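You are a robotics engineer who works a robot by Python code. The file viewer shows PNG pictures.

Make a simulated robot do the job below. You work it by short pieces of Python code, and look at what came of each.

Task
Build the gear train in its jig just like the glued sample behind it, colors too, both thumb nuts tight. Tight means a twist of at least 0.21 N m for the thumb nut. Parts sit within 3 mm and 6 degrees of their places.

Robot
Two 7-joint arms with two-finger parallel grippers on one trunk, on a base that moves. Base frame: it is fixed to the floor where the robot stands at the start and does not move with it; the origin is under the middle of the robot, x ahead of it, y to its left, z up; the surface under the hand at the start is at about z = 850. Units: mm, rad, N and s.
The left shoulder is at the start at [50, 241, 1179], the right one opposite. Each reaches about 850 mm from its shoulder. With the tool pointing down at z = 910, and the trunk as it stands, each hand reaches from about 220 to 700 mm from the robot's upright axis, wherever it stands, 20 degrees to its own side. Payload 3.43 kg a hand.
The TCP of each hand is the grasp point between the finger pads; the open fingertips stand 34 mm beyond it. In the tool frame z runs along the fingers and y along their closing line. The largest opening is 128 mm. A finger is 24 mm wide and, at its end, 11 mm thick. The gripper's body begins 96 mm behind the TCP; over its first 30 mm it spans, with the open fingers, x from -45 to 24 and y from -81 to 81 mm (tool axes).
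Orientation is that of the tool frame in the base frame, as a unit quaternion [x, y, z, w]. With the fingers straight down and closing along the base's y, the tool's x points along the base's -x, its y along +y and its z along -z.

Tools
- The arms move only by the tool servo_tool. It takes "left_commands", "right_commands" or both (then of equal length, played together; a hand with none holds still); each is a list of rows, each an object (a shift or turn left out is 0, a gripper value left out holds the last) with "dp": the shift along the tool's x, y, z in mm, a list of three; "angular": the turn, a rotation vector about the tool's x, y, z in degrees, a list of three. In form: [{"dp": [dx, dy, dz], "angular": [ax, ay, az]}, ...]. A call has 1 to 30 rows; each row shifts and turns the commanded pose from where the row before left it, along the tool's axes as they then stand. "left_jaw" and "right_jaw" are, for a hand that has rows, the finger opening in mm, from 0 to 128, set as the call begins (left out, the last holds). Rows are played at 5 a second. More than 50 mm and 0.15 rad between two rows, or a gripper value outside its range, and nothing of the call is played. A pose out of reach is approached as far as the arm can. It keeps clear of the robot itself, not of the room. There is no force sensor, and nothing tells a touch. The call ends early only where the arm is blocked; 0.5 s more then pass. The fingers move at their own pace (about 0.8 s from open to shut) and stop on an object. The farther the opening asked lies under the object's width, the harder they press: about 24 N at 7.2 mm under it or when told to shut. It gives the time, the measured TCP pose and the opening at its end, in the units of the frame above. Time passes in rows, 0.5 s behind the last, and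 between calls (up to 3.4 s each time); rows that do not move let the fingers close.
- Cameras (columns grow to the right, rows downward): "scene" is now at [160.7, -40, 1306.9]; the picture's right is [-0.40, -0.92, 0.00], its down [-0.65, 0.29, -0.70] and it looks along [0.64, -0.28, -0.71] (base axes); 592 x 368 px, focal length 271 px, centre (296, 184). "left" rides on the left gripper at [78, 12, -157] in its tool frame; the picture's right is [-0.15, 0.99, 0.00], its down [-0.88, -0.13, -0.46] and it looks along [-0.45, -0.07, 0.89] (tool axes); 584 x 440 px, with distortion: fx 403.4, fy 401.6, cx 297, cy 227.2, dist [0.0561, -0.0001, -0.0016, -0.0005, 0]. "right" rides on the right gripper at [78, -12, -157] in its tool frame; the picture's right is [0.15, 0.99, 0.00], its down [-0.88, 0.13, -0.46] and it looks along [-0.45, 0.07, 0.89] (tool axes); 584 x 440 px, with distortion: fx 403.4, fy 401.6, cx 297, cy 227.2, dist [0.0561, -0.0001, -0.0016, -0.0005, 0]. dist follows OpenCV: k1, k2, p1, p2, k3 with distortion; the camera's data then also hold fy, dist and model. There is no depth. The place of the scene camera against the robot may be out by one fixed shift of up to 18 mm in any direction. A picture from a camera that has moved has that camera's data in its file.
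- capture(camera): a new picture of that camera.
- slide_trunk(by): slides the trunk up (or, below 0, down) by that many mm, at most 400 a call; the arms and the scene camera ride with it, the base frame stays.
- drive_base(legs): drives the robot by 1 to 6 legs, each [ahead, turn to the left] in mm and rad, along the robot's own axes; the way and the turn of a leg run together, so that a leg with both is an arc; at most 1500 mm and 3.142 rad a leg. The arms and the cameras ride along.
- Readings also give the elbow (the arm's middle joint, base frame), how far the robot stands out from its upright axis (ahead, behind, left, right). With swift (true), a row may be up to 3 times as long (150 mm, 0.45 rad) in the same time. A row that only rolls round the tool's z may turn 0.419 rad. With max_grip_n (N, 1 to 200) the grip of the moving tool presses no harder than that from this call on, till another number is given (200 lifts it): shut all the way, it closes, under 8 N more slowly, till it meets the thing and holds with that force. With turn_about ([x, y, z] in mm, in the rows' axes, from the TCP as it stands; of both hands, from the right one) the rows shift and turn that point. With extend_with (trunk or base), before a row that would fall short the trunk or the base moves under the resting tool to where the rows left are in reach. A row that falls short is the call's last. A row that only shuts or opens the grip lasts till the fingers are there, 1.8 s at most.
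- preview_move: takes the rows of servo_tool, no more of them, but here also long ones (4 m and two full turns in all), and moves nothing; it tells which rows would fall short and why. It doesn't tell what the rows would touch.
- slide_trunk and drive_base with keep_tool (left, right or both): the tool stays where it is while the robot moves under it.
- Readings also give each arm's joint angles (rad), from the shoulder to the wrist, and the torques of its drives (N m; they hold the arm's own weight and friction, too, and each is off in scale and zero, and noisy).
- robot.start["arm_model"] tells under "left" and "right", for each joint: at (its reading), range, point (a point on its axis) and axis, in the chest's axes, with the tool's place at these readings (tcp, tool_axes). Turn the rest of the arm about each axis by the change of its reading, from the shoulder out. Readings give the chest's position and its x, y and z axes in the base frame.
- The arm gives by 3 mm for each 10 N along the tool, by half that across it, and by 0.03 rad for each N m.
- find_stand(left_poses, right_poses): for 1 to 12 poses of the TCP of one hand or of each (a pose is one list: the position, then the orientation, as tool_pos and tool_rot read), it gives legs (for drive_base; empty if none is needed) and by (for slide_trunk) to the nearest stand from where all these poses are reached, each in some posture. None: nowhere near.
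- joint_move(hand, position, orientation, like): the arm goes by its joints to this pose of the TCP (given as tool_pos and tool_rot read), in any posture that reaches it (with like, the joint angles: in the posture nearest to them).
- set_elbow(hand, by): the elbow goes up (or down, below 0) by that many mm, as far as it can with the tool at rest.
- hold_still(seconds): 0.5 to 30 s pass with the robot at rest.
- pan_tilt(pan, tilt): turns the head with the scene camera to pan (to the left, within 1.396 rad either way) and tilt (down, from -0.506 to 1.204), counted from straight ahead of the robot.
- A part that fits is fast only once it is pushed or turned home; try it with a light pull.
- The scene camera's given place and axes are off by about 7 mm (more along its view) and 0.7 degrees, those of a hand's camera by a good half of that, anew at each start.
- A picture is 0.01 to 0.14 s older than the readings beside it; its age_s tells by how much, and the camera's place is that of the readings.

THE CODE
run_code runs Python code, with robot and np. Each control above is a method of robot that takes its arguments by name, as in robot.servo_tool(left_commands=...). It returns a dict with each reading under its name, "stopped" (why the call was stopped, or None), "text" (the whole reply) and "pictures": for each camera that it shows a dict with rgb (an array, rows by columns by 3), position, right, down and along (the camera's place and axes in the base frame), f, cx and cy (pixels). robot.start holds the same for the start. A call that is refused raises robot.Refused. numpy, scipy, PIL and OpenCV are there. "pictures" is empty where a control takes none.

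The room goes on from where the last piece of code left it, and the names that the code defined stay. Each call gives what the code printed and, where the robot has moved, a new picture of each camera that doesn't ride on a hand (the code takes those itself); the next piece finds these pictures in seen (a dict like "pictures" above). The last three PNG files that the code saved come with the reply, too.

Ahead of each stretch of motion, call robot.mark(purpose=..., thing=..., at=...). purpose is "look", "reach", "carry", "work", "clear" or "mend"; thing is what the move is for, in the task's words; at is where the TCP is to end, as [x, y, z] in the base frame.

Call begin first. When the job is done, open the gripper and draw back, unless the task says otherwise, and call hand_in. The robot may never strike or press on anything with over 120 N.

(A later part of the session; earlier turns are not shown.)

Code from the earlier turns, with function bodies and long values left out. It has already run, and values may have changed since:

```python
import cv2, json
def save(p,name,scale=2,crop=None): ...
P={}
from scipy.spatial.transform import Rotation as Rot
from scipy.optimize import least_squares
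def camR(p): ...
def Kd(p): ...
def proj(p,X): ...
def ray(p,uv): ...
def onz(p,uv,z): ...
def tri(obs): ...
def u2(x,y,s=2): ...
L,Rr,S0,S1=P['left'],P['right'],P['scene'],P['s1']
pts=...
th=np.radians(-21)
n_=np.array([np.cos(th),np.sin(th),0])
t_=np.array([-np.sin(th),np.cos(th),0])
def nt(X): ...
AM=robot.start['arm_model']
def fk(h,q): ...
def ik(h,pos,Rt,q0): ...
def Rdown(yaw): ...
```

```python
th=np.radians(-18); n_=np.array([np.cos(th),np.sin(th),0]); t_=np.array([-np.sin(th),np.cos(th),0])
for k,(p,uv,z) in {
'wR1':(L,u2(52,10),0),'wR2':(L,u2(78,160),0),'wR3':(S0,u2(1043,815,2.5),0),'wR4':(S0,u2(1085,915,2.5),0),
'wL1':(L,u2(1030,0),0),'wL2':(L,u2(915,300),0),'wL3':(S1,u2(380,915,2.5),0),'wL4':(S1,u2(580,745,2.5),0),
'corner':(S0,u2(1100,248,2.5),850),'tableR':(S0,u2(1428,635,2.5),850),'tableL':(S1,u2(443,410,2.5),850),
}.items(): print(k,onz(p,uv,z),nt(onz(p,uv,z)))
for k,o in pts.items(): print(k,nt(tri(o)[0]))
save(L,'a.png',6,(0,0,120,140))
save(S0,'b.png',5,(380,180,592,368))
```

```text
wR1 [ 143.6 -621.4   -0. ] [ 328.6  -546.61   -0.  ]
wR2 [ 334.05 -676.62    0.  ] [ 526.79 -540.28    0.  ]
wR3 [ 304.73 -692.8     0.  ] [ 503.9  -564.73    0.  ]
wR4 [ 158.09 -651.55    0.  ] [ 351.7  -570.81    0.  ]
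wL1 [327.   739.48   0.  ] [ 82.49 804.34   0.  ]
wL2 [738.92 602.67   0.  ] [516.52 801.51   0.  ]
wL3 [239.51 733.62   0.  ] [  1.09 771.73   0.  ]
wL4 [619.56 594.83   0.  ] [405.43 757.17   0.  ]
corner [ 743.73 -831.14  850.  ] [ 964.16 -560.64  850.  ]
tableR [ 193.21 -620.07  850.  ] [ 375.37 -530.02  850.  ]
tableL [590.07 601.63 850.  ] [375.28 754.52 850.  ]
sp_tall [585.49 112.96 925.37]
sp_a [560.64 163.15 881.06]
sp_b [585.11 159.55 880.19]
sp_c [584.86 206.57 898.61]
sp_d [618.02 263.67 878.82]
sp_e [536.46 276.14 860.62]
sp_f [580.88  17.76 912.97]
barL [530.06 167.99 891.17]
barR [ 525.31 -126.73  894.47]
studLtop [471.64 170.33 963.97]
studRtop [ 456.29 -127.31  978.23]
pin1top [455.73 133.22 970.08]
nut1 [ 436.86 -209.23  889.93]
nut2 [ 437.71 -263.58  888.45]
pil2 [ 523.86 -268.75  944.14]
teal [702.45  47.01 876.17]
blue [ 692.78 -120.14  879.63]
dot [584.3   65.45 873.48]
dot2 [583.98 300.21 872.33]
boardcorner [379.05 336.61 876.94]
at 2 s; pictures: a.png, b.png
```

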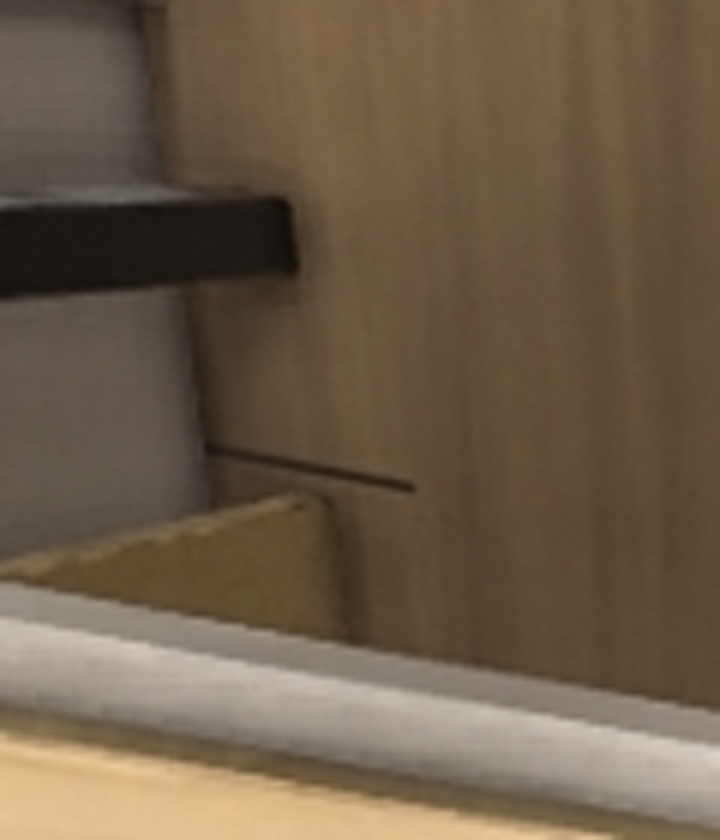

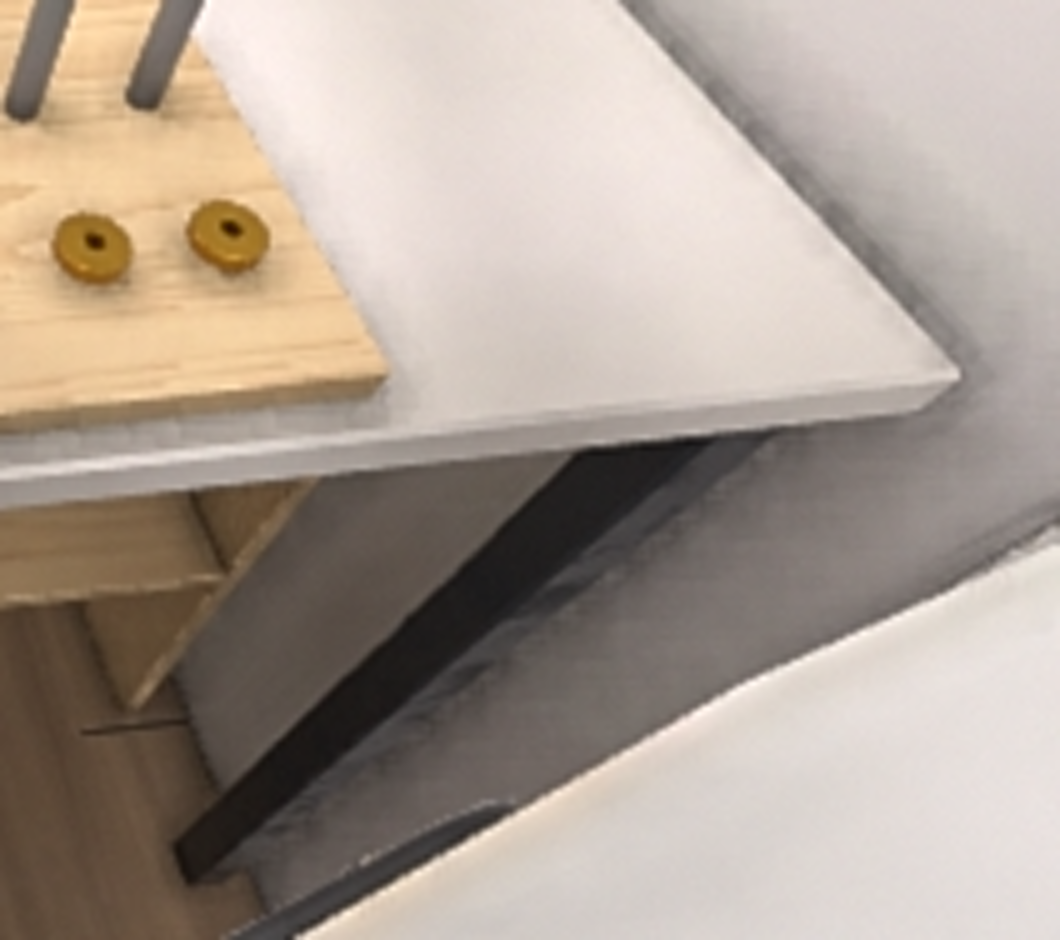

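```python
for k in P: P[k]['cam']={'left':'left','right':'right'}.get(k,'scene')
CAL={c:np.zeros(6) for c in ('scene','left','right')}
def corr(p,d=None):
    d=CAL[p['cam']] if d is None else d
    R=camR(p); q=dict(p); q['position']=p['position']+R.T@d[:3]
    R2=Rot.from_rotvec(d[3:]).as_matrix()@R
    q['right'],q['down'],q['along']=R2; return q
pts['sp_d']=[(L,u2(578,661)),(S0,u2(407,458,2.5))]
pts.update({
'jigFL':[(L,u2(521,386)),(S0,(130+330/6,130+795/6)),(S1,u2(901,663,2.5))],
'jigFR':[(Rr,u2(409,198)),(S0,(130+1443/6,130+684/6))],
'redmark':[(L,u2(421,394)),(S0,u2(541,633,2.5)),(S1,u2(978,697,2.5))],
'pin3top':[(Rr,u2(716,492)),(S0,u2(644,513,2.5)),(S1,u2(1164,667,2.5)),(L,u2(147,478))],
'pin4top':[(Rr,u2(654,464)),(S0,u2(697,508,2.5)),(S1,u2(1232,706,2.5)),(L,u2(70,467))],
'pin2top':[(Rr,u2(777,518)),(S0,u2(590,517,2.5)),(S1,u2(1104,635,2.5))],
'h1':[(L,u2(408,545)),(Rr,u2(752,570)),(S0,u2(553,516,2.5)),(S1,u2(1044,599,2.5))],
})
def ba0(pts):
    keys=list(pts); X0=np.array([tri(pts[k])[0] for k in keys])
    def f(x):
        c={'scene':x[0:6],'left':x[6:12],'right':x[12:18]}; X=x[18:].reshape(-1,3); r=[]
        for k,Xk in zip(keys,X):
            for p,uv in pts[k]: r+=list((proj(corr(p,c[p['cam']]),Xk)[0]-uv)/0.5)
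        r+=list(x[0:3]/10)+list(x[3:6]/0.008)+list(x[6:9]/3)+list(x[9:12]/0.005)+list(x[12:15]/3)+list(x[15:18]/0.005)
        return np.array(r)
    s=least_squares(f,np.r_[np.zeros(18),X0.ravel()],loss='soft_l1',x_scale='jac')
    for i,c in enumerate(('scene','left','right')): CAL[c]=s.x[6*i:6*i+6]; print(c,CAL[c][:3],np.degrees(CAL[c][3:]))
    for k,X in zip(keys,s.x[18:].reshape(-1,3)): print(k,nt(X),[np.round(proj(corr(p),X)[0]-uv,1) for p,uv in pts[k]])
ba0(pts)
```

```text
scene [ -4.6   -7.43 -22.41] [-0.53  0.73 -0.41]
left [-0.65  4.89  3.51] [0.02 0.39 0.11]
right [19.19  0.35  0.05] [0.92 0.87 0.1 ]
sp_tall [569.42 118.33 952.92] [array([-0.5,  0.1]), array([-0.2,  0.1]), array([-0.8,  0.4]), array([-0.6,  0.1])]
sp_a [546.85 166.75 909.29] [array([-0.1, -0.2]), array([-0.1,  0.2]), array([0. , 0.5]), array([-0.1, -0.4])]
sp_b [569.74 163.15 909.54] [array([-0. ,  0.2]), array([-0.1, -0.5]), array([-0.5, -0.1]), array([ 0.1, -0. ])]
sp_c [568.92 208.17 928.01] [array([-0.1,  0. ]), array([-0.1, -0.1]), array([-0.2,  0.2]), array([ 0.1, -0.4])]
sp_d [566.44 252.16 947.45] [array([-0.,  0.]), array([-0. ,  0.1])]
sp_e [498.86 265.8  921.19] [array([ 0.2, -0.3]), array([-0. , -0.2]), array([ 0.7, -0. ])]
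sp_f [565.46  26.08 940.9 ] [array([-0. , -0.1]), array([-0.1,  0.1]), array([ 0.1, -0.1])]
barL [517.82 171.62 918.2 ] [array([-0.3, -0.3]), array([-0.3,  0.4]), array([-0.3,  0.2]), array([-0.4, -0.2])]
barR [ 508.56 -110.61  930.68] [array([0.1, 0.2]), array([0.5, 0.2])]
studLtop [ 450.27  172.41 1001.3 ] [array([-0.2,  0.2]), array([0.1, 0.2]), array([-0.4, -0.1])]
studRtop [ 439.23 -109.94 1014.12] [array([-0.1, -0.1]), array([-0.3, -0.2])]
pin1top [446.38 138.55 992.87] [array([-1. , -1.7]), array([-1.1,  2.3]), array([-1.6,  0.9]), array([-1.2, -0.6])]
nut1 [ 425.67 -188.89  923.26] [array([-0., -0.]), array([-0., -0.])]
nut2 [ 425.66 -239.91  922.93] [array([0., 0.]), array([0.1, 0. ])]
pil2 [ 497.92 -239.32  987.59] [array([0.1, 0.2]), array([0.9, 0.2])]
teal [668.29  56.8  917.41] [array([0. , 0.1]), array([-0.5, -0.1]), array([0.1, 0.7])]
blue [ 666.52 -103.75  919.88] [array([0., 0.]), array([0., 0.])]
dot [570.15  72.75 900.75] [array([-0.5,  0.1]), array([-0.2,  0.3]), array([-0.3,  0.4]), array([-1.1,  0.2])]
dot2 [568.44 298.   902.71] [array([0.3, 0.5]), array([ 0.4, -0.3]), array([0.5, 0. ]), array([0.5, 0.2])]
boardcorner [374.61 337.9  898.44] [array([ 0.5, -0.1]), array([ 0.2, -0.4]), array([ 0.5, -1.4]), array([ 0.2, -0. ])]
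jigFL [410.3  192.55 899.93] [array([-0.2,  0.2]), array([0.1, 0. ]), array([-0.8,  0.1])]
jigFR [ 398.16 -128.43  924.53] [array([-0.1, -0.2]), array([-0.4, -0.1])]
redmark [421.2  137.3  905.64] [array([ 0.2, -0.9]), array([ 1. , -0.6]), array([-0.1, -0.7])]
pin3top [ 426.11   47.03 1028.4 ] [array([ 2.3, -0.5]), array([ 3.8, -5.1]), array([13.9,  0.6]), array([1.1, 0.6])]
pin4top [ 426.2    16.12 1027.97] [array([ 1.5, -0.7]), array([ 3.4, -4.6]), array([14.5,  0.2]), array([1.1, 0.5])]
pin2top [ 439.83   89.85 1001.03] [array([0. , 0.3]), array([-0.1,  0.6]), array([0.3, 0.1])]
h1 [517.63 137.97 918.42] [array([-0.3, -0.7]), array([-0.4,  0.5]), array([-0.3, -0. ]), array([-0.9, -0.1])]
at 2 s; pictures: none, as the robot has not moved
```

```python
pts['pin3top']=pts['pin3top'][:3]
pts['pin4top']=pts['pin4top'][:3]+[(L,u2(147,478))]
ba0(pts)
for k,(p,uv,z) in {'green':(S0,u2(400,410,2.5),885),'orange':(S0,u2(486,404,2.5),885),'purple':(S0,u2(571,397,2.5),885),'yellow':(S0,u2(899,371,2.5),885),'tableR':(S0,u2(1428,635,2.5),850),'tableL':(S1,u2(443,410,2.5),850),'corner':(S0,u2(1100,248,2.5),850),'wR1':(L,u2(52,10),0)}.items(): print(k,nt(onz(corr(p),uv,z)))
```

```text
scene [ -4.    -4.32 -19.18] [-0.46  0.28 -0.81]
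left [-7.22  0.99  1.66] [ 0.18  0.1  -0.15]
right [1.71 5.3  1.51] [-0.02 -0.27  0.08]
sp_tall [572.98 112.33 946.18] [array([0.1, 0.3]), array([ 0.1, -0.3]), array([-0.1, -0.1]), array([0.1, 0.2])]
sp_a [549.46 161.64 902.82] [array([ 0.1, -0.1]), array([0.1, 0.1]), array([0.4, 0.4]), array([ 0.1, -0.3])]
sp_b [572.48 157.88 903.08] [array([0.2, 0.1]), array([ 0. , -0.4]), array([-0.2, -0.3]), array([0.3, 0.1])]
sp_c [572.01 203.36 921.67] [array([ 0. , -0.1]), array([-0.1, -0.1]), array([-0.1,  0.1]), array([ 0.1, -0.4])]
sp_d [570.4  247.98 940.86] [array([ 0., -0.]), array([ 0. , -0.1])]
sp_e [501.13 261.89 915.45] [array([ 0.1, -0.1]), array([-0.1, -0.1]), array([0.5, 0.1])]
sp_f [572.64  20.36 929.38] [array([-0. , -0.2]), array([ 0.2, -0.2]), array([-0.1, -0.3])]
barL [520.43 166.69 911.71] [array([0., 0.]), array([0.1, 0.1]), array([0.2, 0.1]), array([-0.,  0.])]
barR [ 520.2  -119.83  910.74] [array([0.1, 0.2]), array([0.3, 0.2])]
studLtop [ 448.36  167.15 1000.05] [array([-0. ,  0.1]), array([-0.1,  0.1]), array([0.1, 0. ])]
studRtop [ 453.7  -121.21  991.26] [array([-0.1, -0.1]), array([-0.3, -0.1])]
pin1top [449.49 133.08 986.03] [array([-0. , -0.2]), array([-0.1,  0.5]), array([-0.1,  0.5]), array([ 0.2, -0.1])]
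nut1 [ 436.84 -203.59  897.44] [array([0., 0.]), array([0.1, 0. ])]
nut2 [ 437.59 -257.98  895.44] [array([-0., -0.]), array([-0., -0.])]
pil2 [ 514.61 -256.65  963.67] [array([-0., -0.]), array([-0.1, -0. ])]
teal [669.71  50.44 912.59] [array([ 0.2, -0.2]), array([-0.4, -0.6]), array([0.5, 0.3])]
blue [ 670.49 -110.51  910.95] [array([-0.1, -0.2]), array([-0.3, -0.2])]
dot [572.5   66.59 894.25] [array([-0.2,  0.2]), array([0.1, 0.1]), array([0.2, 0.1]), array([-0.4,  0.3])]
dot2 [570.93 294.11 897.05] [array([-0.,  0.]), array([0. , 0.1]), array([0. , 0.2]), array([0.1, 0.1])]
boardcorner [374.53 333.99 895.74] [array([-0.2,  0.5]), array([-0.1, -0.5]), array([-0.6, -0.3]), array([-0.6,  0.4])]
jigFL [409.09 187.9  898.6 ] [array([-0.4,  0.6]), array([-0.1,  0.2]), array([-0.7,  0.3])]
jigFR [ 407.4  -139.85  900.06] [array([0. , 0.1]), array([0.2, 0.1])]
redmark [418.26 132.94 906.31] [array([ 0.2, -0.9]), array([ 0.6, -0.5]), array([ 0. , -0.6])]
pin3top [449.77  53.15 985.94] [array([0. , 0.1]), array([-0. , -0.1]), array([-0. ,  0.3])]
pin4top [449.86  18.53 985.43] [array([-0.2,  0.1]), array([-0.1,  0.2]), array([-0.2, -0.3]), array([-0.2, -0.1])]
pin2top [448.21  86.81 987.87] [array([0.1, 0.1]), array([0.6, 0.2]), array([-0.1, -0.2])]
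h1 [520.29 132.58 911.91] [array([ 0. , -0.2]), array([0. , 0.2]), array([ 0.4, -0.3]), array([-0.3,  0.1])]
green [701.75 305.   885.  ]
orange [700.58 220.76 885.  ]
purple [701.12 136.44 885.  ]
yellow [ 701.6 -202.8  885. ]
tableR [ 371.72 -534.58  850.  ]
tableL [379.41 793.37 850.  ]
corner [ 984.75 -576.61  850.  ]
wR1 [ 333.32 -553.12    0.  ]
at 2 s; pictures: none, as the robot has not moved
```

```python
PIC=[]
ST={}
def upd(r):
    for k,v in r.items():
        if k not in('pictures','text'): ST[k]=v
    return r
def cap(c,name=None):
    r=robot.capture(camera=c); p=r['pictures'][c]; p['cam']=c; p['id']=len(PIC); PIC.append(p)
    if name: P[name]=p
    return p
robot.mark(purpose="reach",thing="gear train kit",at=[483,-3,1176])
r=upd(robot.drive_base(legs=[[70,0],[40,-0.314]]))
print(r['text'])
robot.mark(purpose="look",thing="glued sample",at=list(r['left_tool_pos']))
r=upd(robot.pan_tilt(pan=0.75,tilt=0.68))
p=cap('scene','s2'); print({k:v for k,v in p.items() if k!='rgb'})
save(p,'scene.png',2.5)
save(cap('left','l2'),'left.png',2)
save(cap('right','r2'),'right.png',2)
```

```text
t: 4.0
left_tool_pos: [482.6, -2.4, 1176.8]
left_tool_rot: [0.158, 0.988, -0.001, 0.0]
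left_width: 128.0
left_joint angles: [2.066, 0.576, -1.372, 1.838, 2.121, -1.883, 1.391]
left_joint torques: [8.51, 1.09, 6.33, -2.07, -0.03, -0.04, -0.03]
left_elbow: [502.3, 276.7, 1309.1]
right_tool_pos: [373.6, -269.5, 1170.2]
right_tool_rot: [0.158, 0.987, 0.001, 0.0]
right_width: 128.2
right_joint angles: [1.916, 0.719, -1.171, 1.976, -1.038, 2.011, -1.709]
right_joint torques: [9.71, -0.62, 5.25, -2.86, -0.07, 0.11, -0.08]
right_elbow: [240.1, -500.4, 1268.1]
trunk travel left (down, up): [-350.0, 51.0]
robot x, y, heading: [110.2, -8.1, -0.316]
stands out: [398.0, 280.0, 456.0, 499.0]
chest position: [110.1, -6.0, 1178.9]
chest axes: [[0.9503, -0.3115, -0.0001], [0.3115, 0.9503, 0.0001], [0.0001, -0.0001, 1.0]]
head pan, tilt: [0.419, 0.721]
{'position': array([ 272.6,   16.9, 1318.7]), 'right': array([ 0.42, -0.91,  0.  ]), 'down': array([-0.57, -0.26, -0.78]), 'along': array([ 0.71,  0.33, -0.63]), 'f': 271.3, 'cx': 296.0, 'cy': 184.0, 'age_s': 0.024, 'cam': 'scene', 'id': 0}
at 5 s; pictures: scene, scene.png, left.png, right.png
```

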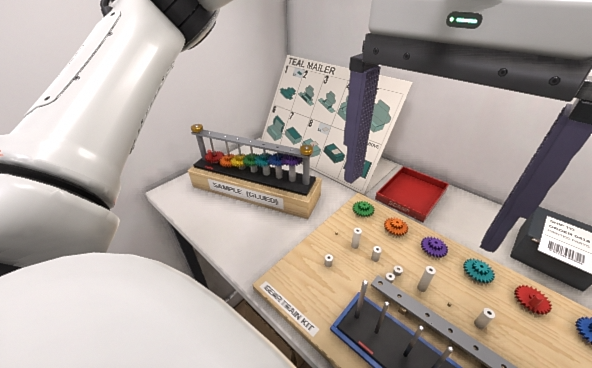

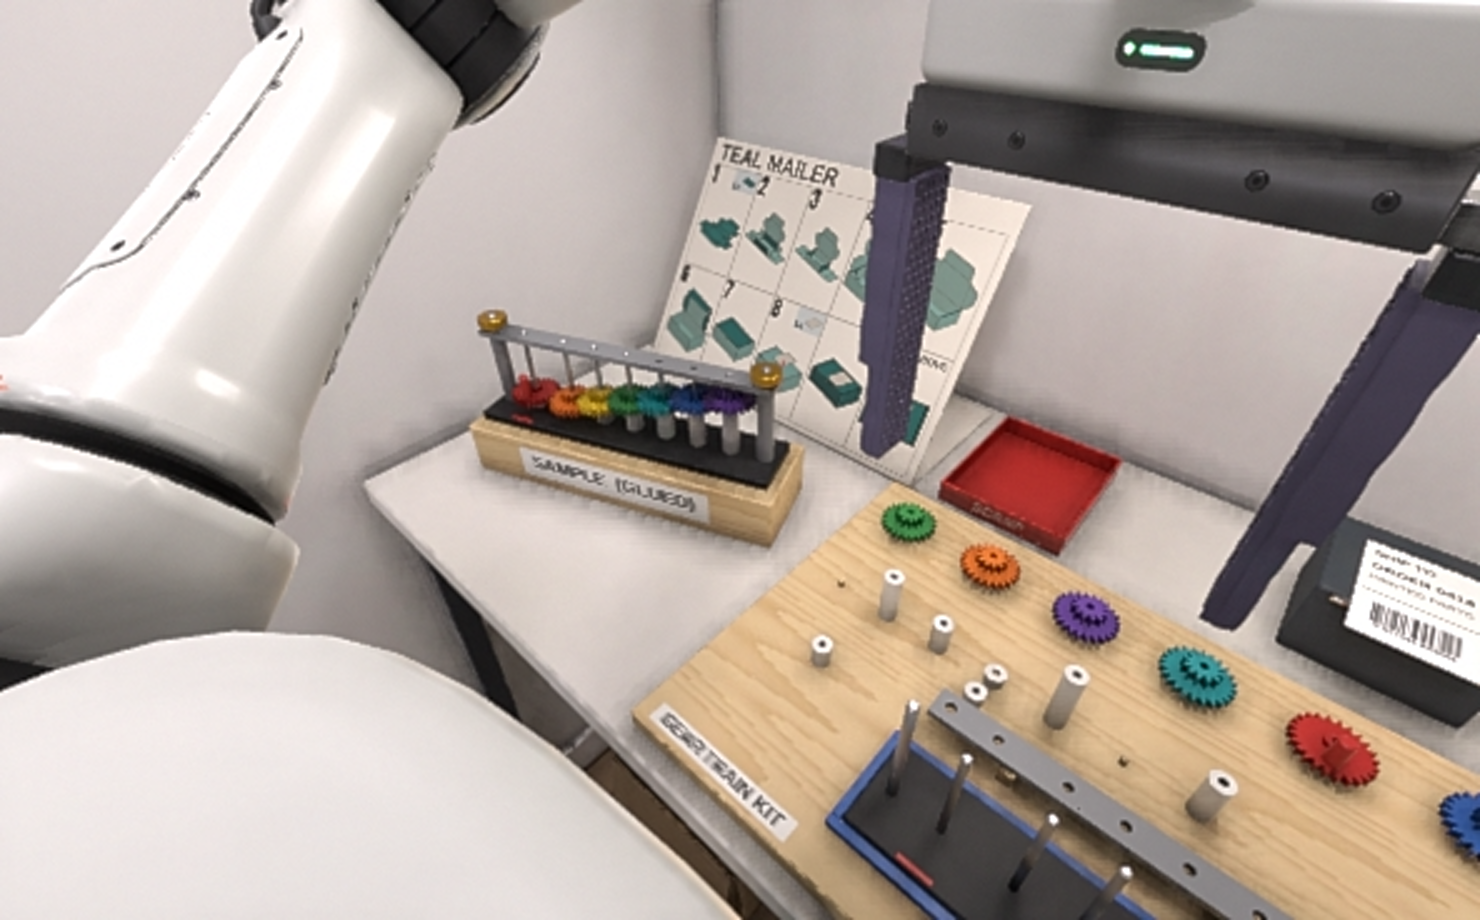

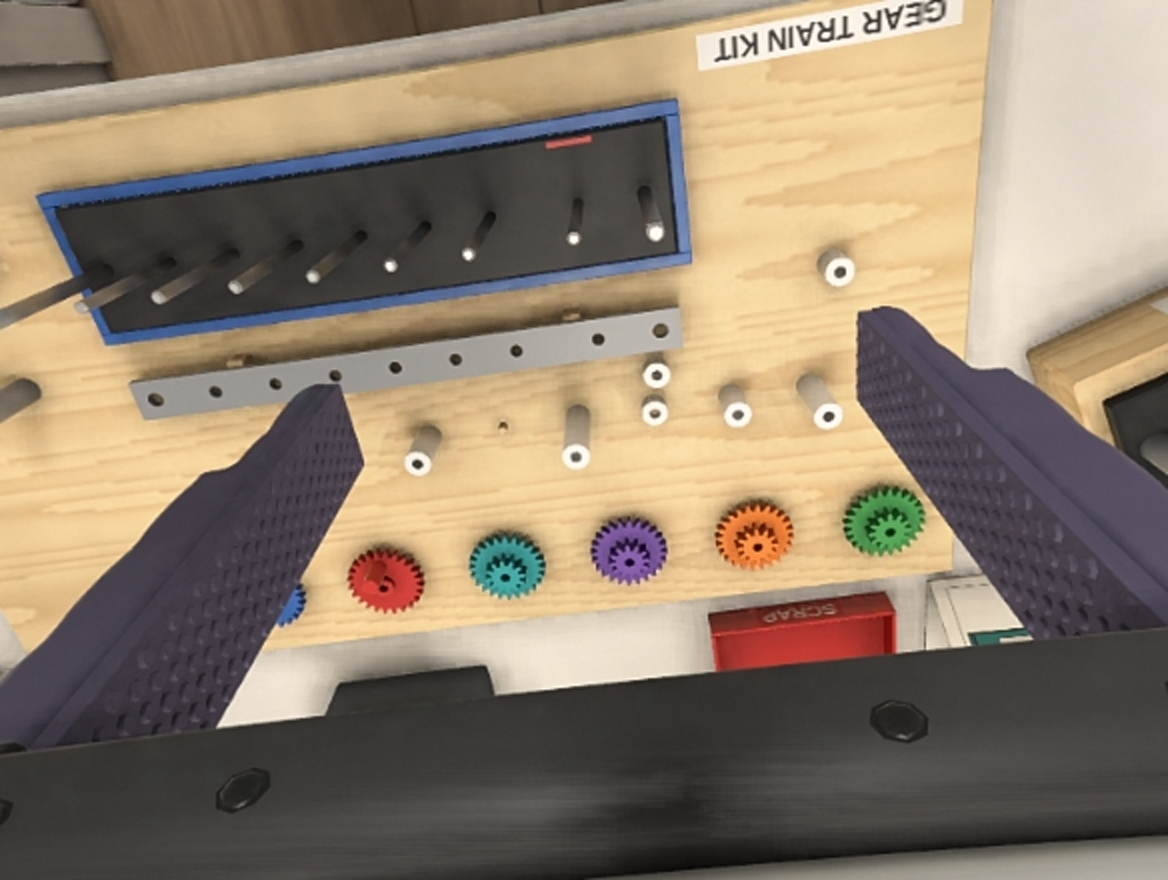

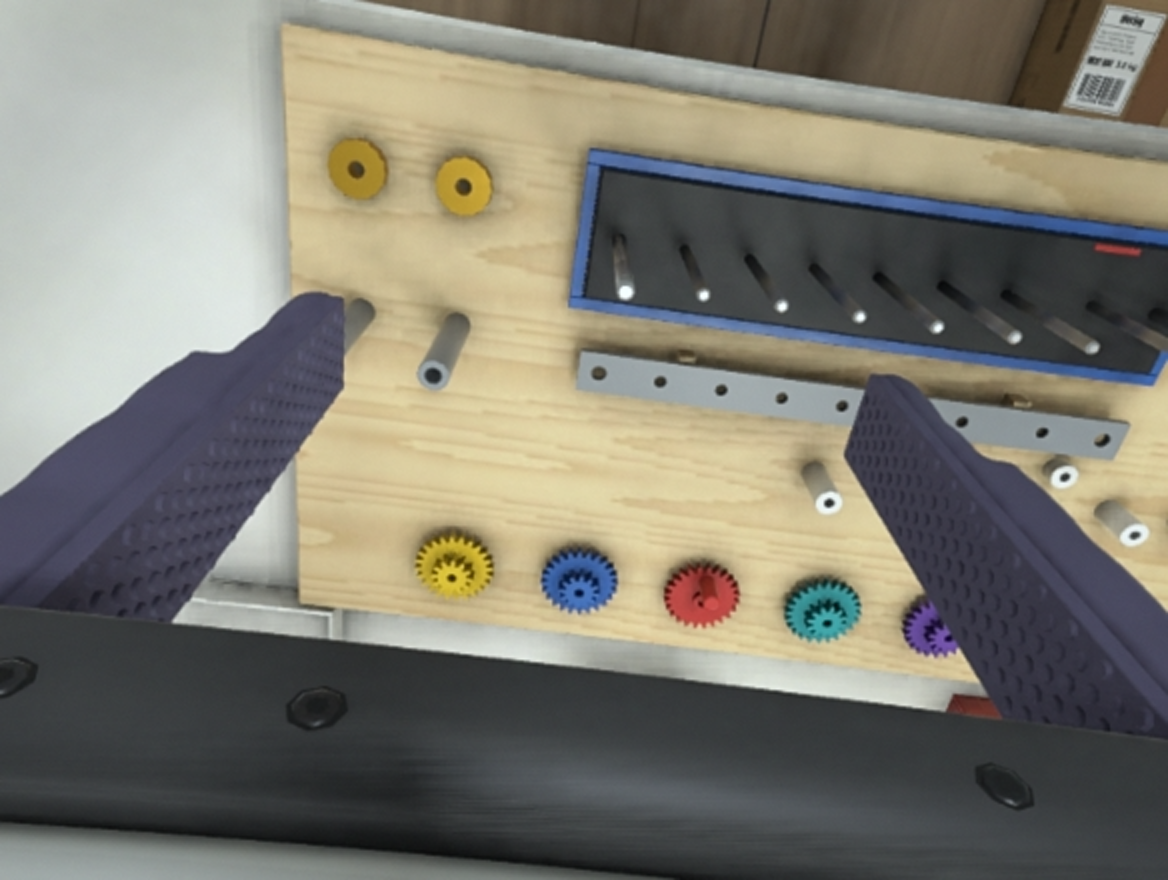

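```python
a=[robot.capture(camera='scene')['pictures']['scene']['rgb'].astype(float) for i in range(6)]
print([np.abs(a[i]-a[0]).mean() for i in range(6)])
m=np.mean(a,0)
g=(255*(m/255)**0.75).astype(np.uint8)
save(g,'a.png',10,(183,115,328,222))
save(P['l2'],'b.png',5,(160,140,470,320))
save(P['r2'],'c.png',6,(150,55,400,215))
```

```text
[np.float64(0.0), np.float64(0.8349276586368978), np.float64(0.8354585903838622), np.float64(0.8383274578926753), np.float64(0.8361088670191931), np.float64(0.8373971797884842)]
at 5 s; pictures: a.png, b.png, c.png
```

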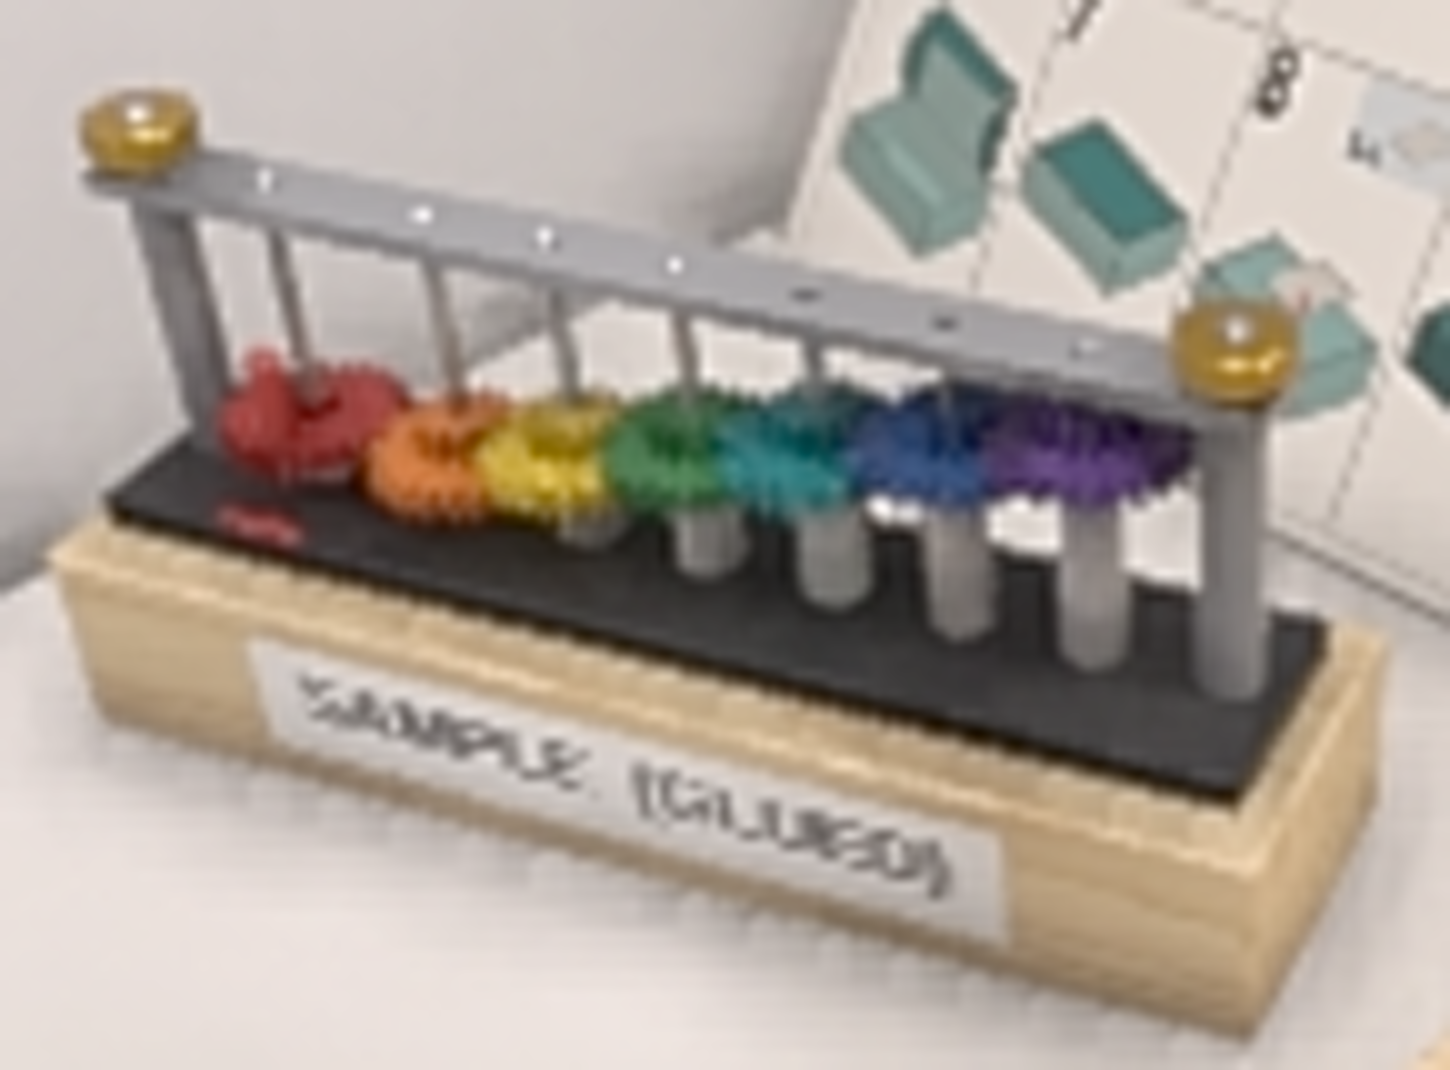

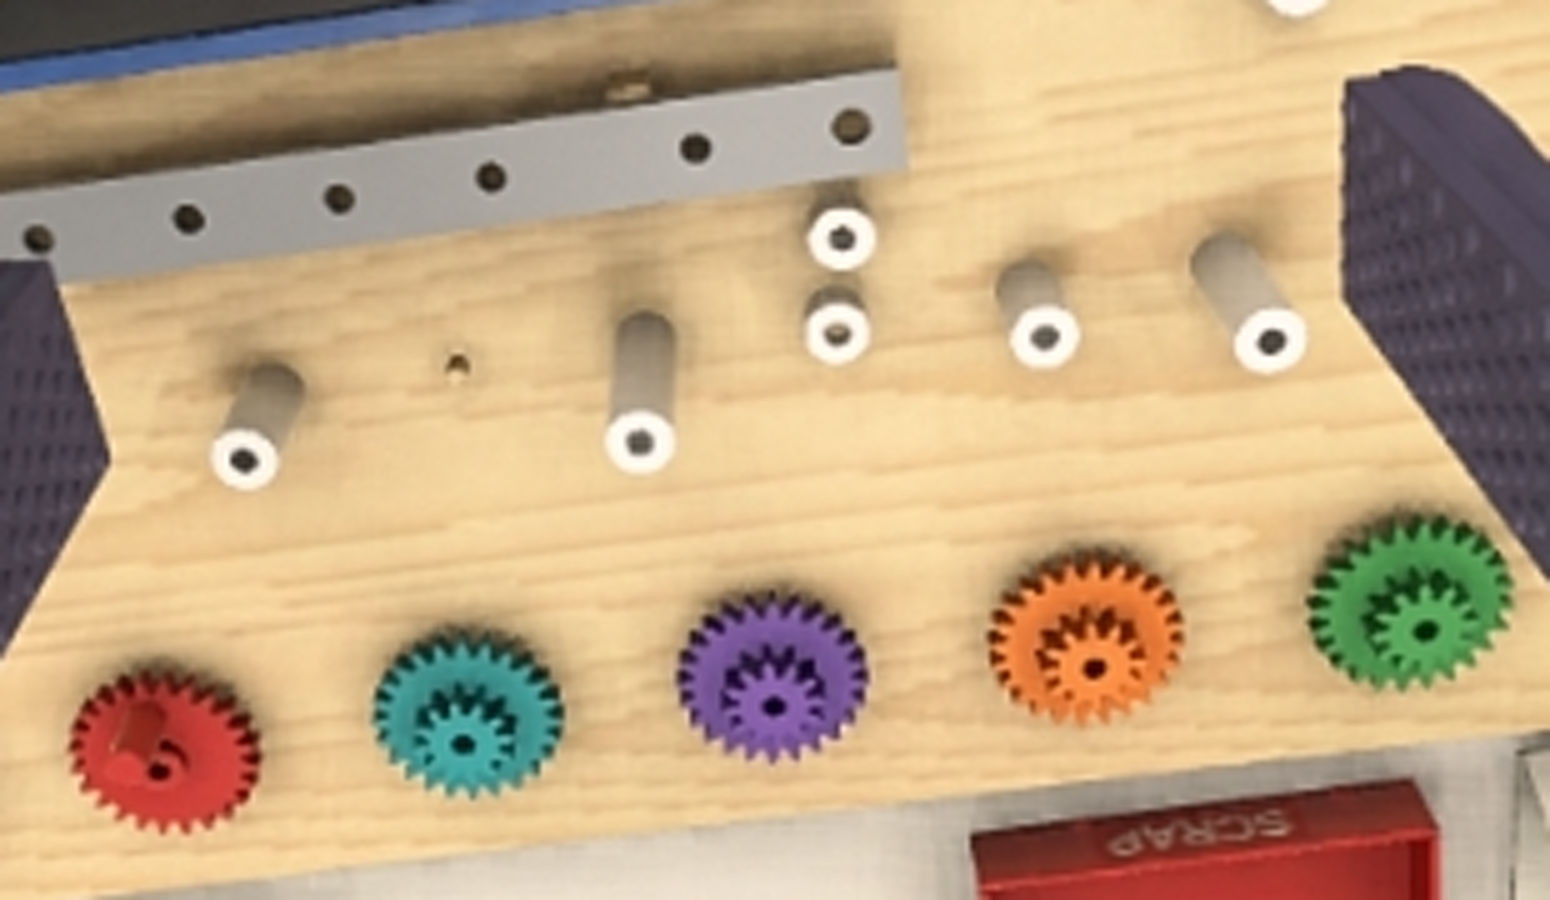

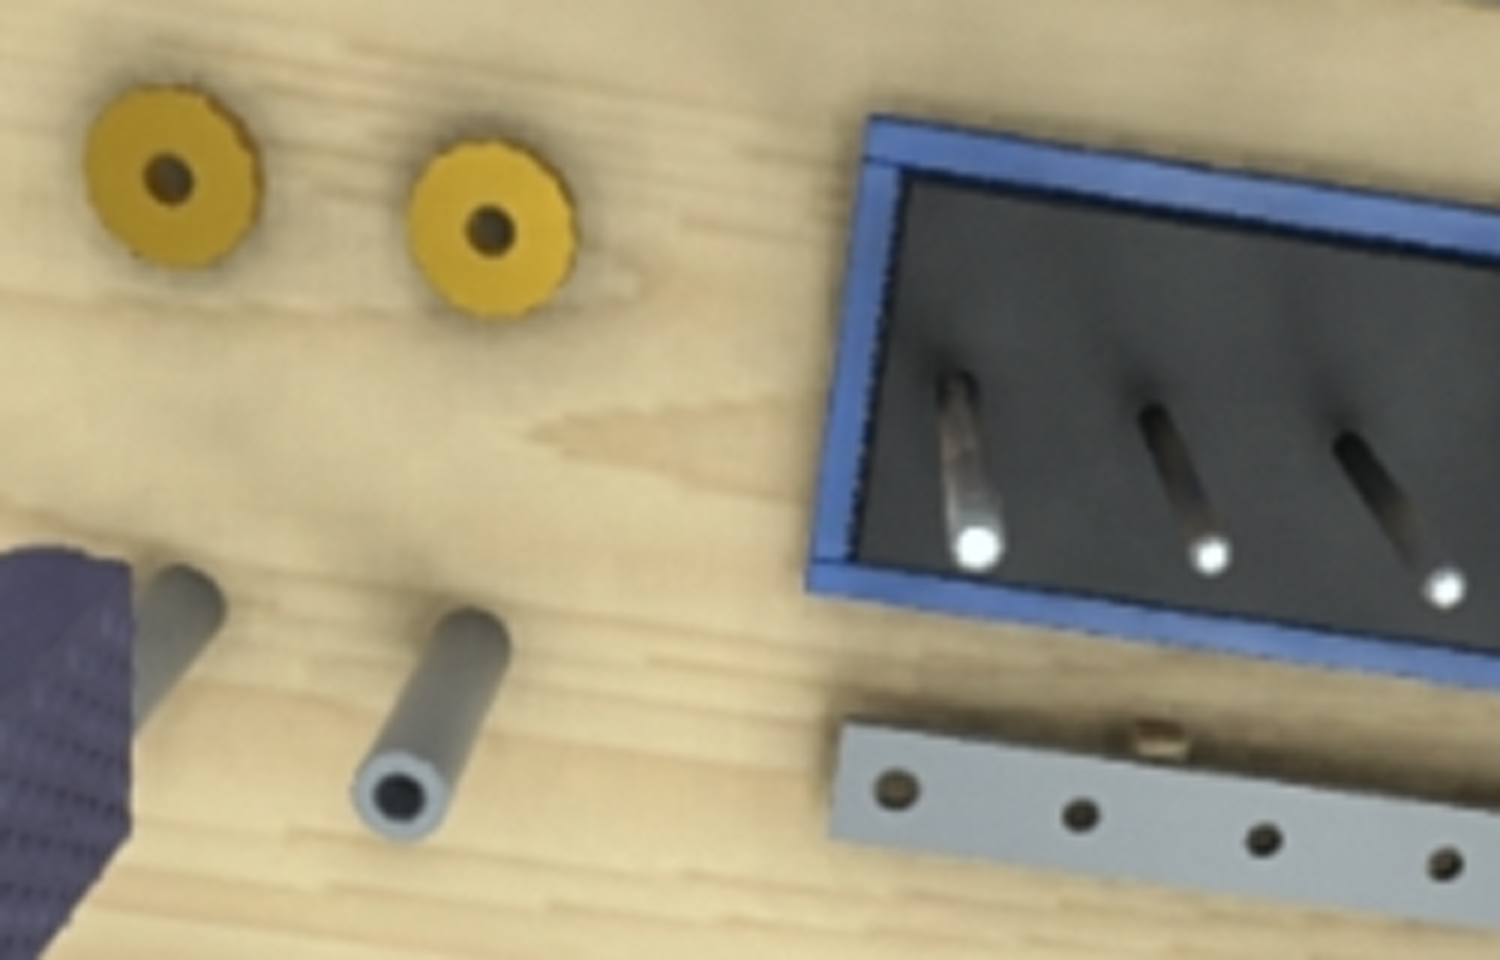

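```python
from scipy.ndimage import map_coordinates, gaussian_filter
for k in ('scene','left','right','s1'):
    P[k]['id']=len(PIC); PIC.append(P[k])
def W(n,t,z): return n*n_+t*t_+np.array([0,0,z])
def chan(p,w=(1/3,1/3,1/3)): return p['rgb'].astype(float)@np.array(w)
def blob(p,uv,rad,pol,w=(1/3,1/3,1/3),it=4):
    # centroid of a dark(-1)/bright(+1) spot of about rad px
    g=chan(p,w)*pol; uv=np.array(uv,float); R=rad+1.8
    s=np.arange(-R-1,R+1.01,0.25); dx,dy=np.meshgrid(s,s); rr=np.hypot(dx,dy)
    for i in range(it):
        v=map_coordinates(g,[uv[1]+dy,uv[0]+dx],order=3,mode='nearest')
        hi=np.percentile(v[rr<rad*0.8],70); lo=np.percentile(v[(rr>rad+1)&(rr<R+0.5)],60)
        wt=np.clip((v-lo)/max(hi-lo,1e-6)*2.5-0.75,0,1)*(rr<R)
        if wt.sum()<1: return uv,0,0
        uv=uv+np.array([(wt*dx).sum(),(wt*dy).sum()])/wt.sum()
    return uv,np.sqrt(wt.sum()/16/np.pi),hi-lo
L2,R2,S2=P['l2'],P['r2'],P['s2']
man={ # name: (polarity, radius mm, [(pic,x2,y2)])
'SL':(1,2.5,[(L,451,533),(L2,655,232)]),
'P1':(1,1.8,[(L,387,511),(L2,573,238)]),
'P2':(1,1.8,[(Rr,777,518),(L2,469,254),(R2,1092,347)]),
'P3':(1,1.8,[(Rr,716,492),(L2,391,265),(R2,1015,338)]),
'P4':(1,1.8,[(Rr,654,464),(L,147,478),(L2,313,276),(R2,937,327)]),
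'P5':(1,1.8,[(Rr,588,434),(L,70,467),(L2,235,287),(R2,859,316)]),
'P6':(1,1.8,[(Rr,522,405),(L2,158,297),(R2,782,305)]),
'P7':(1,1.8,[(Rr,452,374),(R2,703,294)]),
'SR':(1,2.5,[(Rr,371,352),(R2,625,292)]),
'H0':(-1,3.7,[(L,463,552),(Rr,798,590),(L2,660,330),(R2,1102,440)]),
'H1':(-1,3,[(L,408,545),(Rr,752,570),(L2,598,339),(R2,1042,433)]),
'H2':(-1,3,[(Rr,688,542),(L2,516,351),(R2,962,422)]),
'H3':(-1,3,[(Rr,639,521),(L2,455,359)]),
'H4':(-1,3,[(Rr,587,499),(L2,395,367),(R2,842,406)]),
'H5':(-1,3,[(Rr,535,477),(R2,781,398)]),
'H6':(-1,3,[(Rr,481,454),(L,98,502),(L2,275,383),(R2,721,390)]),
'H7':(-1,3,[(Rr,426,430),(L,36,493),(L2,216,391),(R2,660,381)]),
'H8':(-1,3.7,[(Rr,368,404),(L2,155,399),(R2,598,373)]),
'a':(-1,2.8,[(L,453,580),(Rr,764,611),(L2,656,375),(R2,1064,476)]),
'b':(-1,2.8,[(L,444,607),(Rr,741,635),(L2,655,412)]),
'c':(-1,2.8,[(L,510,634),(Rr,806,677),(L2,738,414),(R2,1134,535)]),
'd':(-1,2.8,[(L,578,661),(L2,828,416)]),
'e':(-1,2.8,[(L,618,551),(L2,840,271)]),
'f':(-1,2.8,[(Rr,553,583),(L2,418,463),(R2,829,503)]),
'g':(-1,2.8,[(L,357,642),(Rr,688,655),(L2,576,456)]),
'green':(-1,2.8,[(L2,890,532)]),'orange':(-1,2.8,[(L2,758,547)]),'purple':(-1,2.8,[(L2,629,562),(R2,941,637)]),
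'teal':(-1,2.8,[(L,273,708),(L2,505,577),(R2,828,623)]),'blue':(-1,2.8,[(Rr,302,604),(R2,578,593)]),'yellow':(-1,2.8,[(R2,451,578)]),
'red':(-1,2.8,[(L2,384,588)]),
'nut1':(-1,3.7,[(Rr,270,191),(R2,463,186)]),'nut2':(-1,3.7,[(Rr,160,138),(R2,356,169)]),
'pil1':(-1,3.7,[(R2,433,374)]),'pil2':(-1,3.7,[(Rr,53,316)]),
}
OBS=[] # (pic id, name, uv, sigma)
for k,(pol,rm,lst) in man.items():
    for p,x,y in lst:
        uv0=np.array(u2(x,y)); X=onz(corr(p),uv0,985 if pol>0 else 910); dist=(X-p['position'])@p['along']
        uv,r_,c_=blob(p,uv0,rm*403/dist,pol)
        OBS.append([p['id'],k,uv,0.25 if pol<0 else 0.4])
        if np.linalg.norm(uv-uv0)>0.8: print(k,p['id'],uv-uv0,r_,c_)
sc={S0['id']:{'g':(576,437),'a':(523,498),'b':(532,479),'c':(471,468),'d':(407,458),'e':(379,547),'f':(689,443),'H0':(510,519),'H1':(553,516),'H8':(864,488),'SL':(459,516),'SR':(905,480),'P1':(520,523),'P2':(590,517),'P3':(644,513),'P4':(697,508),'nut1':(997,571),'nut2':(1065,565),'pil2':(1048,432),'pil1':(981,438),'teal':(655,390),'blue':(820,377),'yellow':(901,370),'green':(397,407),'orange':(484,401),'purple':(570,395)},
S1['id']:{'g':(1111,542),'a':(1020,566),'b':(1036,551),'c':(990,511),'e':(883,528),'f':(1238,624),'H0':(1001,576),'H1':(1044,599),'SL':(982,553),'P1':(1028,594),'P2':(1104,635),'P3':(1164,667),'P4':(1232,706),'teal':(1216,540)},
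S2['id']:{'g':(1076,676),'a':(975,691),'b':(995,673),'c':(943,622),'d':(894,577),'e':(822,644),'f':(1223,782),'H0':(951,707),'H1':(998,739),'H2':(1069,787),'H3':(1127,826),'H4':(1190,869),'SL':(912,706),'P1':(967,759),'P2':(1053,819),'P3':(1125,872),'teal':(1203,665),'purple':(1089,606),'orange':(993,555),'green':(910,511)}}
for pid,dct in sc.items():
    for k,(x,y) in dct.items(): OBS.append([pid,k,np.array(u2(x,y,2.5)),0.6])
def projf(p,R,c,X):
    Xc=(X-c)@R.T; x=Xc[:,0]/Xc[:,2]; y=Xc[:,1]/Xc[:,2]
    if 'dist' in p:
        k1,k2,p1,p2,k3=p['dist']; r2=x*x+y*y; f=1+k1*r2+k2*r2*r2
        x,y=x*f+2*p1*x*y+p2*(r2+2*x*x), y*f+p1*(r2+2*y*y)+2*p2*x*y
    return np.c_[p['f']*x+p['cx'],p.get('fy',p['f'])*y+p['cy']]
def pose(p,cal=None,dp=None):
    d=CAL[p['cam']] if cal is None else cal; e=p.get('d',np.zeros(6)) if dp is None else dp
    if 'R0' not in p: p['R0']=camR(p)
    R=p['R0']; c=p['position']+R.T@d[:3]; R=Rot.from_rotvec(d[3:]).as_matrix()@R
    # per picture reading error: shift e[:3], turn e[3:] about the TCP (base axes)
    piv=p['position']+(p['R0'].T@np.array([0,-3.5,175.]) if p['cam']!='scene' else 0)
    E=Rot.from_rotvec(e[3:]).as_matrix()
    return R@E.T, piv+E@(c-piv)+e[:3]
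def cp(p):
    R,c=pose(p); q=dict(p); q['position']=c; q['right'],q['down'],q['along']=R; return q
def pj(p,X): R,c=pose(p); return projf(p,R,c,np.atleast_2d(X))
LM={}
from scipy.sparse import lil_matrix
SIGP=0.5; SIGR=0.002
def BA(extra=None,verbose=True,ids=None):
    obs=[o for o in OBS if ids is None or o[0] in ids]
    pids=sorted({o[0] for o in obs}); names=sorted({o[1] for o in obs})
    for k in names:
        if k not in LM:
            oo=[(cp(PIC[o[0]]),o[2]) for o in obs if o[1]==k]
            LM[k]=tri(oo)[0] if len(oo)>1 else onz(oo[0][0],oo[0][1],900)
    ni={k:i for i,k in enumerate(names)}; ci={'scene':0,'left':1,'right':2}
    grp={pid:[o for o in obs if o[0]==pid] for pid in pids}
    gi={pid:(np.array([ni[o[1]] for o in g]),np.array([o[2] for o in g]),np.array([o[3] for o in g])[:,None]) for pid,g in grp.items()}
    o1=18; o2=18+6*len(pids)
    x0=np.r_[CAL['scene'],CAL['left'],CAL['right'],np.concatenate([PIC[i].get('d',np.zeros(6)) for i in pids]),np.concatenate([LM[k] for k in names])]
    X0=x0[o2:].copy()
    pri=np.r_[[12,12,14,.009,.009,.009],[3.5,3.5,4,.005,.005,.005]*2]
    sp=np.concatenate([PIC[i].get('sig',np.r_[[SIGP]*3,[SIGR]*3]) for i in pids])
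    def rimg(x,j,pid):
        p=PIC[pid]; c=ci[p['cam']]; R,cc=pose(p,x[6*c:6*c+6],x[o1+6*j:o1+6*j+6]); idx,uv,sg=gi[pid]
        return ((projf(p,R,cc,x[o2:].reshape(-1,3)[idx])-uv)/sg)
    def rest(x):
        X=x[o2:].reshape(-1,3); r=[x[:18]/pri,x[o1:o2]/sp,(x[o2:]-X0)/100]
        if extra: r.append(np.array(extra({k:X[i] for k,i in ni.items()})))
        return np.concatenate(r)
    x=x0.copy(); eps=np.r_[np.tile([1e-3]*3+[1e-6]*3,3+len(pids)),np.full(3*len(names),1e-3)]
    for it in range(6):
        rows=[];rs=[]
        for j,pid in enumerate(pids):
            r0=rimg(x,j,pid); w=1/np.sqrt(1+(np.linalg.norm(r0,axis=1)/2.5)**2); J=np.zeros((r0.size,len(x))); c=ci[PIC[pid]['cam']]
            for q in list(range(6*c,6*c+6))+list(range(o1+6*j,o1+6*j+6)):
                y=x.copy();y[q]+=eps[q]; J[:,q]=((rimg(y,j,pid)-r0)*w[:,None]).ravel()/eps[q]
            for a in range(3):
                y=x.copy();y[o2+a::3]+=1e-3; dd=(rimg(y,j,pid)-r0)*w[:,None]/1e-3
                for m,i in enumerate(gi[pid][0]): J[2*m:2*m+2,o2+3*i+a]=dd[m]
            rows.append(J);rs.append((r0*w[:,None]).ravel())
        r0=rest(x);J=np.zeros((len(r0),len(x)))
        J[np.arange(o2),np.arange(o2)]=1/np.r_[pri,sp]
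        for q in range(o2,len(x)):
            y=x.copy();y[q]+=eps[q];J[:,q]=(rest(y)-r0)/eps[q]
        J=np.vstack(rows+[J]);r=np.concatenate(rs+[r0]); H=J.T@J
        x=x-np.linalg.solve(H,J.T@r)
    sd=np.sqrt(np.diag(np.linalg.inv(H)))
    for c,i in ci.items():
        CAL[c]=x[6*i:6*i+6].copy()
        if verbose: print(c,CAL[c][:3],np.degrees(CAL[c][3:]),'sd',sd[6*i:6*i+3],np.degrees(sd[6*i+3:6*i+6]))
    for j,pid in enumerate(pids):
        PIC[pid]['d']=x[o1+6*j:o1+6*j+6].copy(); r0=rimg(x,j,pid)*gi[pid][2]
        if verbose: print('pic',pid,PIC[pid]['cam'],len(r0),'rms %.2f'%np.sqrt((r0**2).mean()),PIC[pid]['d'][:3],1000*PIC[pid]['d'][3:],[(o[1],np.round(e,1).tolist()) for o,e in zip(grp[pid],r0) if np.linalg.norm(e)>3*o[3]])
    global LSD; LSD={}
    for k,i in ni.items(): LM[k]=x[o2+3*i:o2+3*i+3].copy(); LSD[k]=sd[o2+3*i:o2+3*i+3]
def struct(X):
    r=[]
    def same(ks,s):
        ks=[k for k in ks if k in X]
        if len(ks)>1:
            z=np.array([X[k][2] for k in ks]); r.extend((z-z.mean())/s)
    same(['P%d'%i for i in range(1,8)],0.1); same(['SL','SR'],0.1); same(['H%d'%i for i in range(9)],0.1); same(['a','b'],0.2)
    same(['green','orange','purple','teal','blue','yellow'],0.15); same(['nut1','nut2'],0.1); same(['pil1','pil2'],0.1)
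    return r
BA(struct)
for k in LM: print(k,nt(LM[k]),LSD[k])
```

```text
SL 4 [-0.73  0.81] 2.524460638544086 86.27795078531065
P1 4 [-0.84 -0.27] 1.8749185073796921 138.84312417156397
P2 5 [-0.52  0.72] 1.6366163561162426 92.39624097560261
P4 4 [-0.16 -0.81] 2.426071012745786 77.43998200312284
P5 5 [0.13 0.95] 1.7913505693862144 99.83686776560126
H8 5 [-0.36  0.72] 3.3317623446005453 89.29158225741402
a 5 [0.66 0.58] 1.935894445814941 162.57661505476557
b 4 [-0.04  0.97] 1.9006914246936155 163.48302220689195
b 1 [-0.2  0.8] 2.393082259170933 155.29510307501786
purple 2 [ 4.98 -0.25] 2.291466326398126 61.75136417461255
scene [ -3.19  -1.23 -18.43] [-0.67  0.18 -0.8 ] sd [1.46 2.41 2.12] [0.17 0.17 0.15]
left [0.03 3.57 0.95] [ 0.09  0.37 -0.08] sd [1.73 1.88 2.56] [0.15 0.15 0.16]
right [-2.32  3.16  4.04] [ 0.28  0.23 -0.11] sd [1.44 1.77 2.57] [0.16 0.15 0.16]
pic 0 scene 20 rms 0.22 [-0.12  0.18 -0.14] [1.09 1.27 0.09] []
pic 1 left 27 rms 0.12 [ 0.05  0.29 -0.09] [-0.25  0.11 -0.39] []
pic 2 right 25 rms 0.09 [-0.14  0.35  0.18] [0.   0.29 0.62] []
pic 3 scene 26 rms 0.27 [-0.16 -0.42  0.2 ] [-2.44 -0.35 -0.81] []
pic 4 left 15 rms 0.12 [ 0.11 -0.3   0.11] [-0.54  0.04 -0.27] []
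pic 5 right 25 rms 0.08 [ 0.34 -0.32 -0.21] [-0.13 -0.93 -1.11] []
pic 6 scene 14 rms 0.32 [-0.08  0.22 -0.04] [1.02 0.48 0.59] []
H0 [535.42 169.41 894.43] [2.6  1.72 3.68]
H1 [535.03 133.48 894.39] [2.53 1.66 3.68]
H2 [534.71  85.86 894.39] [2.46 1.62 3.68]
H3 [534.65  50.25 894.41] [2.41 1.61 3.68]
H4 [534.32  14.43 894.39] [2.36 1.62 3.68]
H5 [534.12 -21.37 894.4 ] [2.33 1.65 3.68]
H6 [534.13 -57.01 894.4 ] [2.28 1.7  3.68]
H7 [533.82 -92.78 894.4 ] [2.25 1.76 3.68]
H8 [ 533.61 -128.47  894.41] [2.23 1.86 3.68]
P1 [460.56 134.16 972.52] [2.14 1.52 3.35]
P2 [460.51  86.55 972.53] [2.05 1.46 3.35]
P3 [460.28  50.99 972.53] [2.01 1.43 3.35]
P4 [459.99  15.26 972.52] [1.97 1.43 3.35]
P5 [459.82 -20.58 972.52] [1.94 1.45 3.35]
P6 [459.66 -56.32 972.52] [1.91 1.49 3.35]
P7 [459.47 -92.02 972.52] [1.89 1.56 3.35]
SL [461.11 169.96 985.06] [2.19 1.59 3.39]
SR [ 459.28 -127.77  985.05] [1.87 1.62 3.39]
a [565.57 164.22 885.65] [2.75 1.76 3.77]
b [590.17 160.18 885.64] [2.87 1.79 3.78]
blue [ 687.61 -119.55  897.33] [2.98 2.24 3.79]
c [590.21 207.85 903.52] [2.94 1.87 3.74]
d [590.93 255.69 920.49] [3.07 1.98 3.78]
e [517.53 269.85 894.09] [2.72 1.97 3.8 ]
f [589.1   17.14 912.78] [2.58 1.72 3.64]
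g [589.61 112.5  930.44] [2.72 1.72 3.6 ]
green [690.22 297.56 897.33] [3.7  2.25 3.79]
nut1 [ 443.9  -212.46  886.55] [1.87 1.94 3.94]
nut2 [ 443.68 -267.3   886.55] [1.87 2.19 3.94]
orange [689.36 214.1  897.33] [3.5  2.05 3.79]
pil1 [ 522.7  -212.57  954.69] [2.26 2.17 4.25]
pil2 [ 522.04 -266.86  954.7 ] [2.32 2.75 4.25]
purple [687.92 131.18 897.37] [3.31 1.95 3.79]
red [682.63 -32.64 900.21] [40.1  48.72 77.65]
teal [688.57  47.76 897.3 ] [3.15 1.95 3.79]
yellow [ 687.23 -202.95  897.34] [2.93 2.54 3.79]
at 5 s; pictures: none, as the robot has not moved
```

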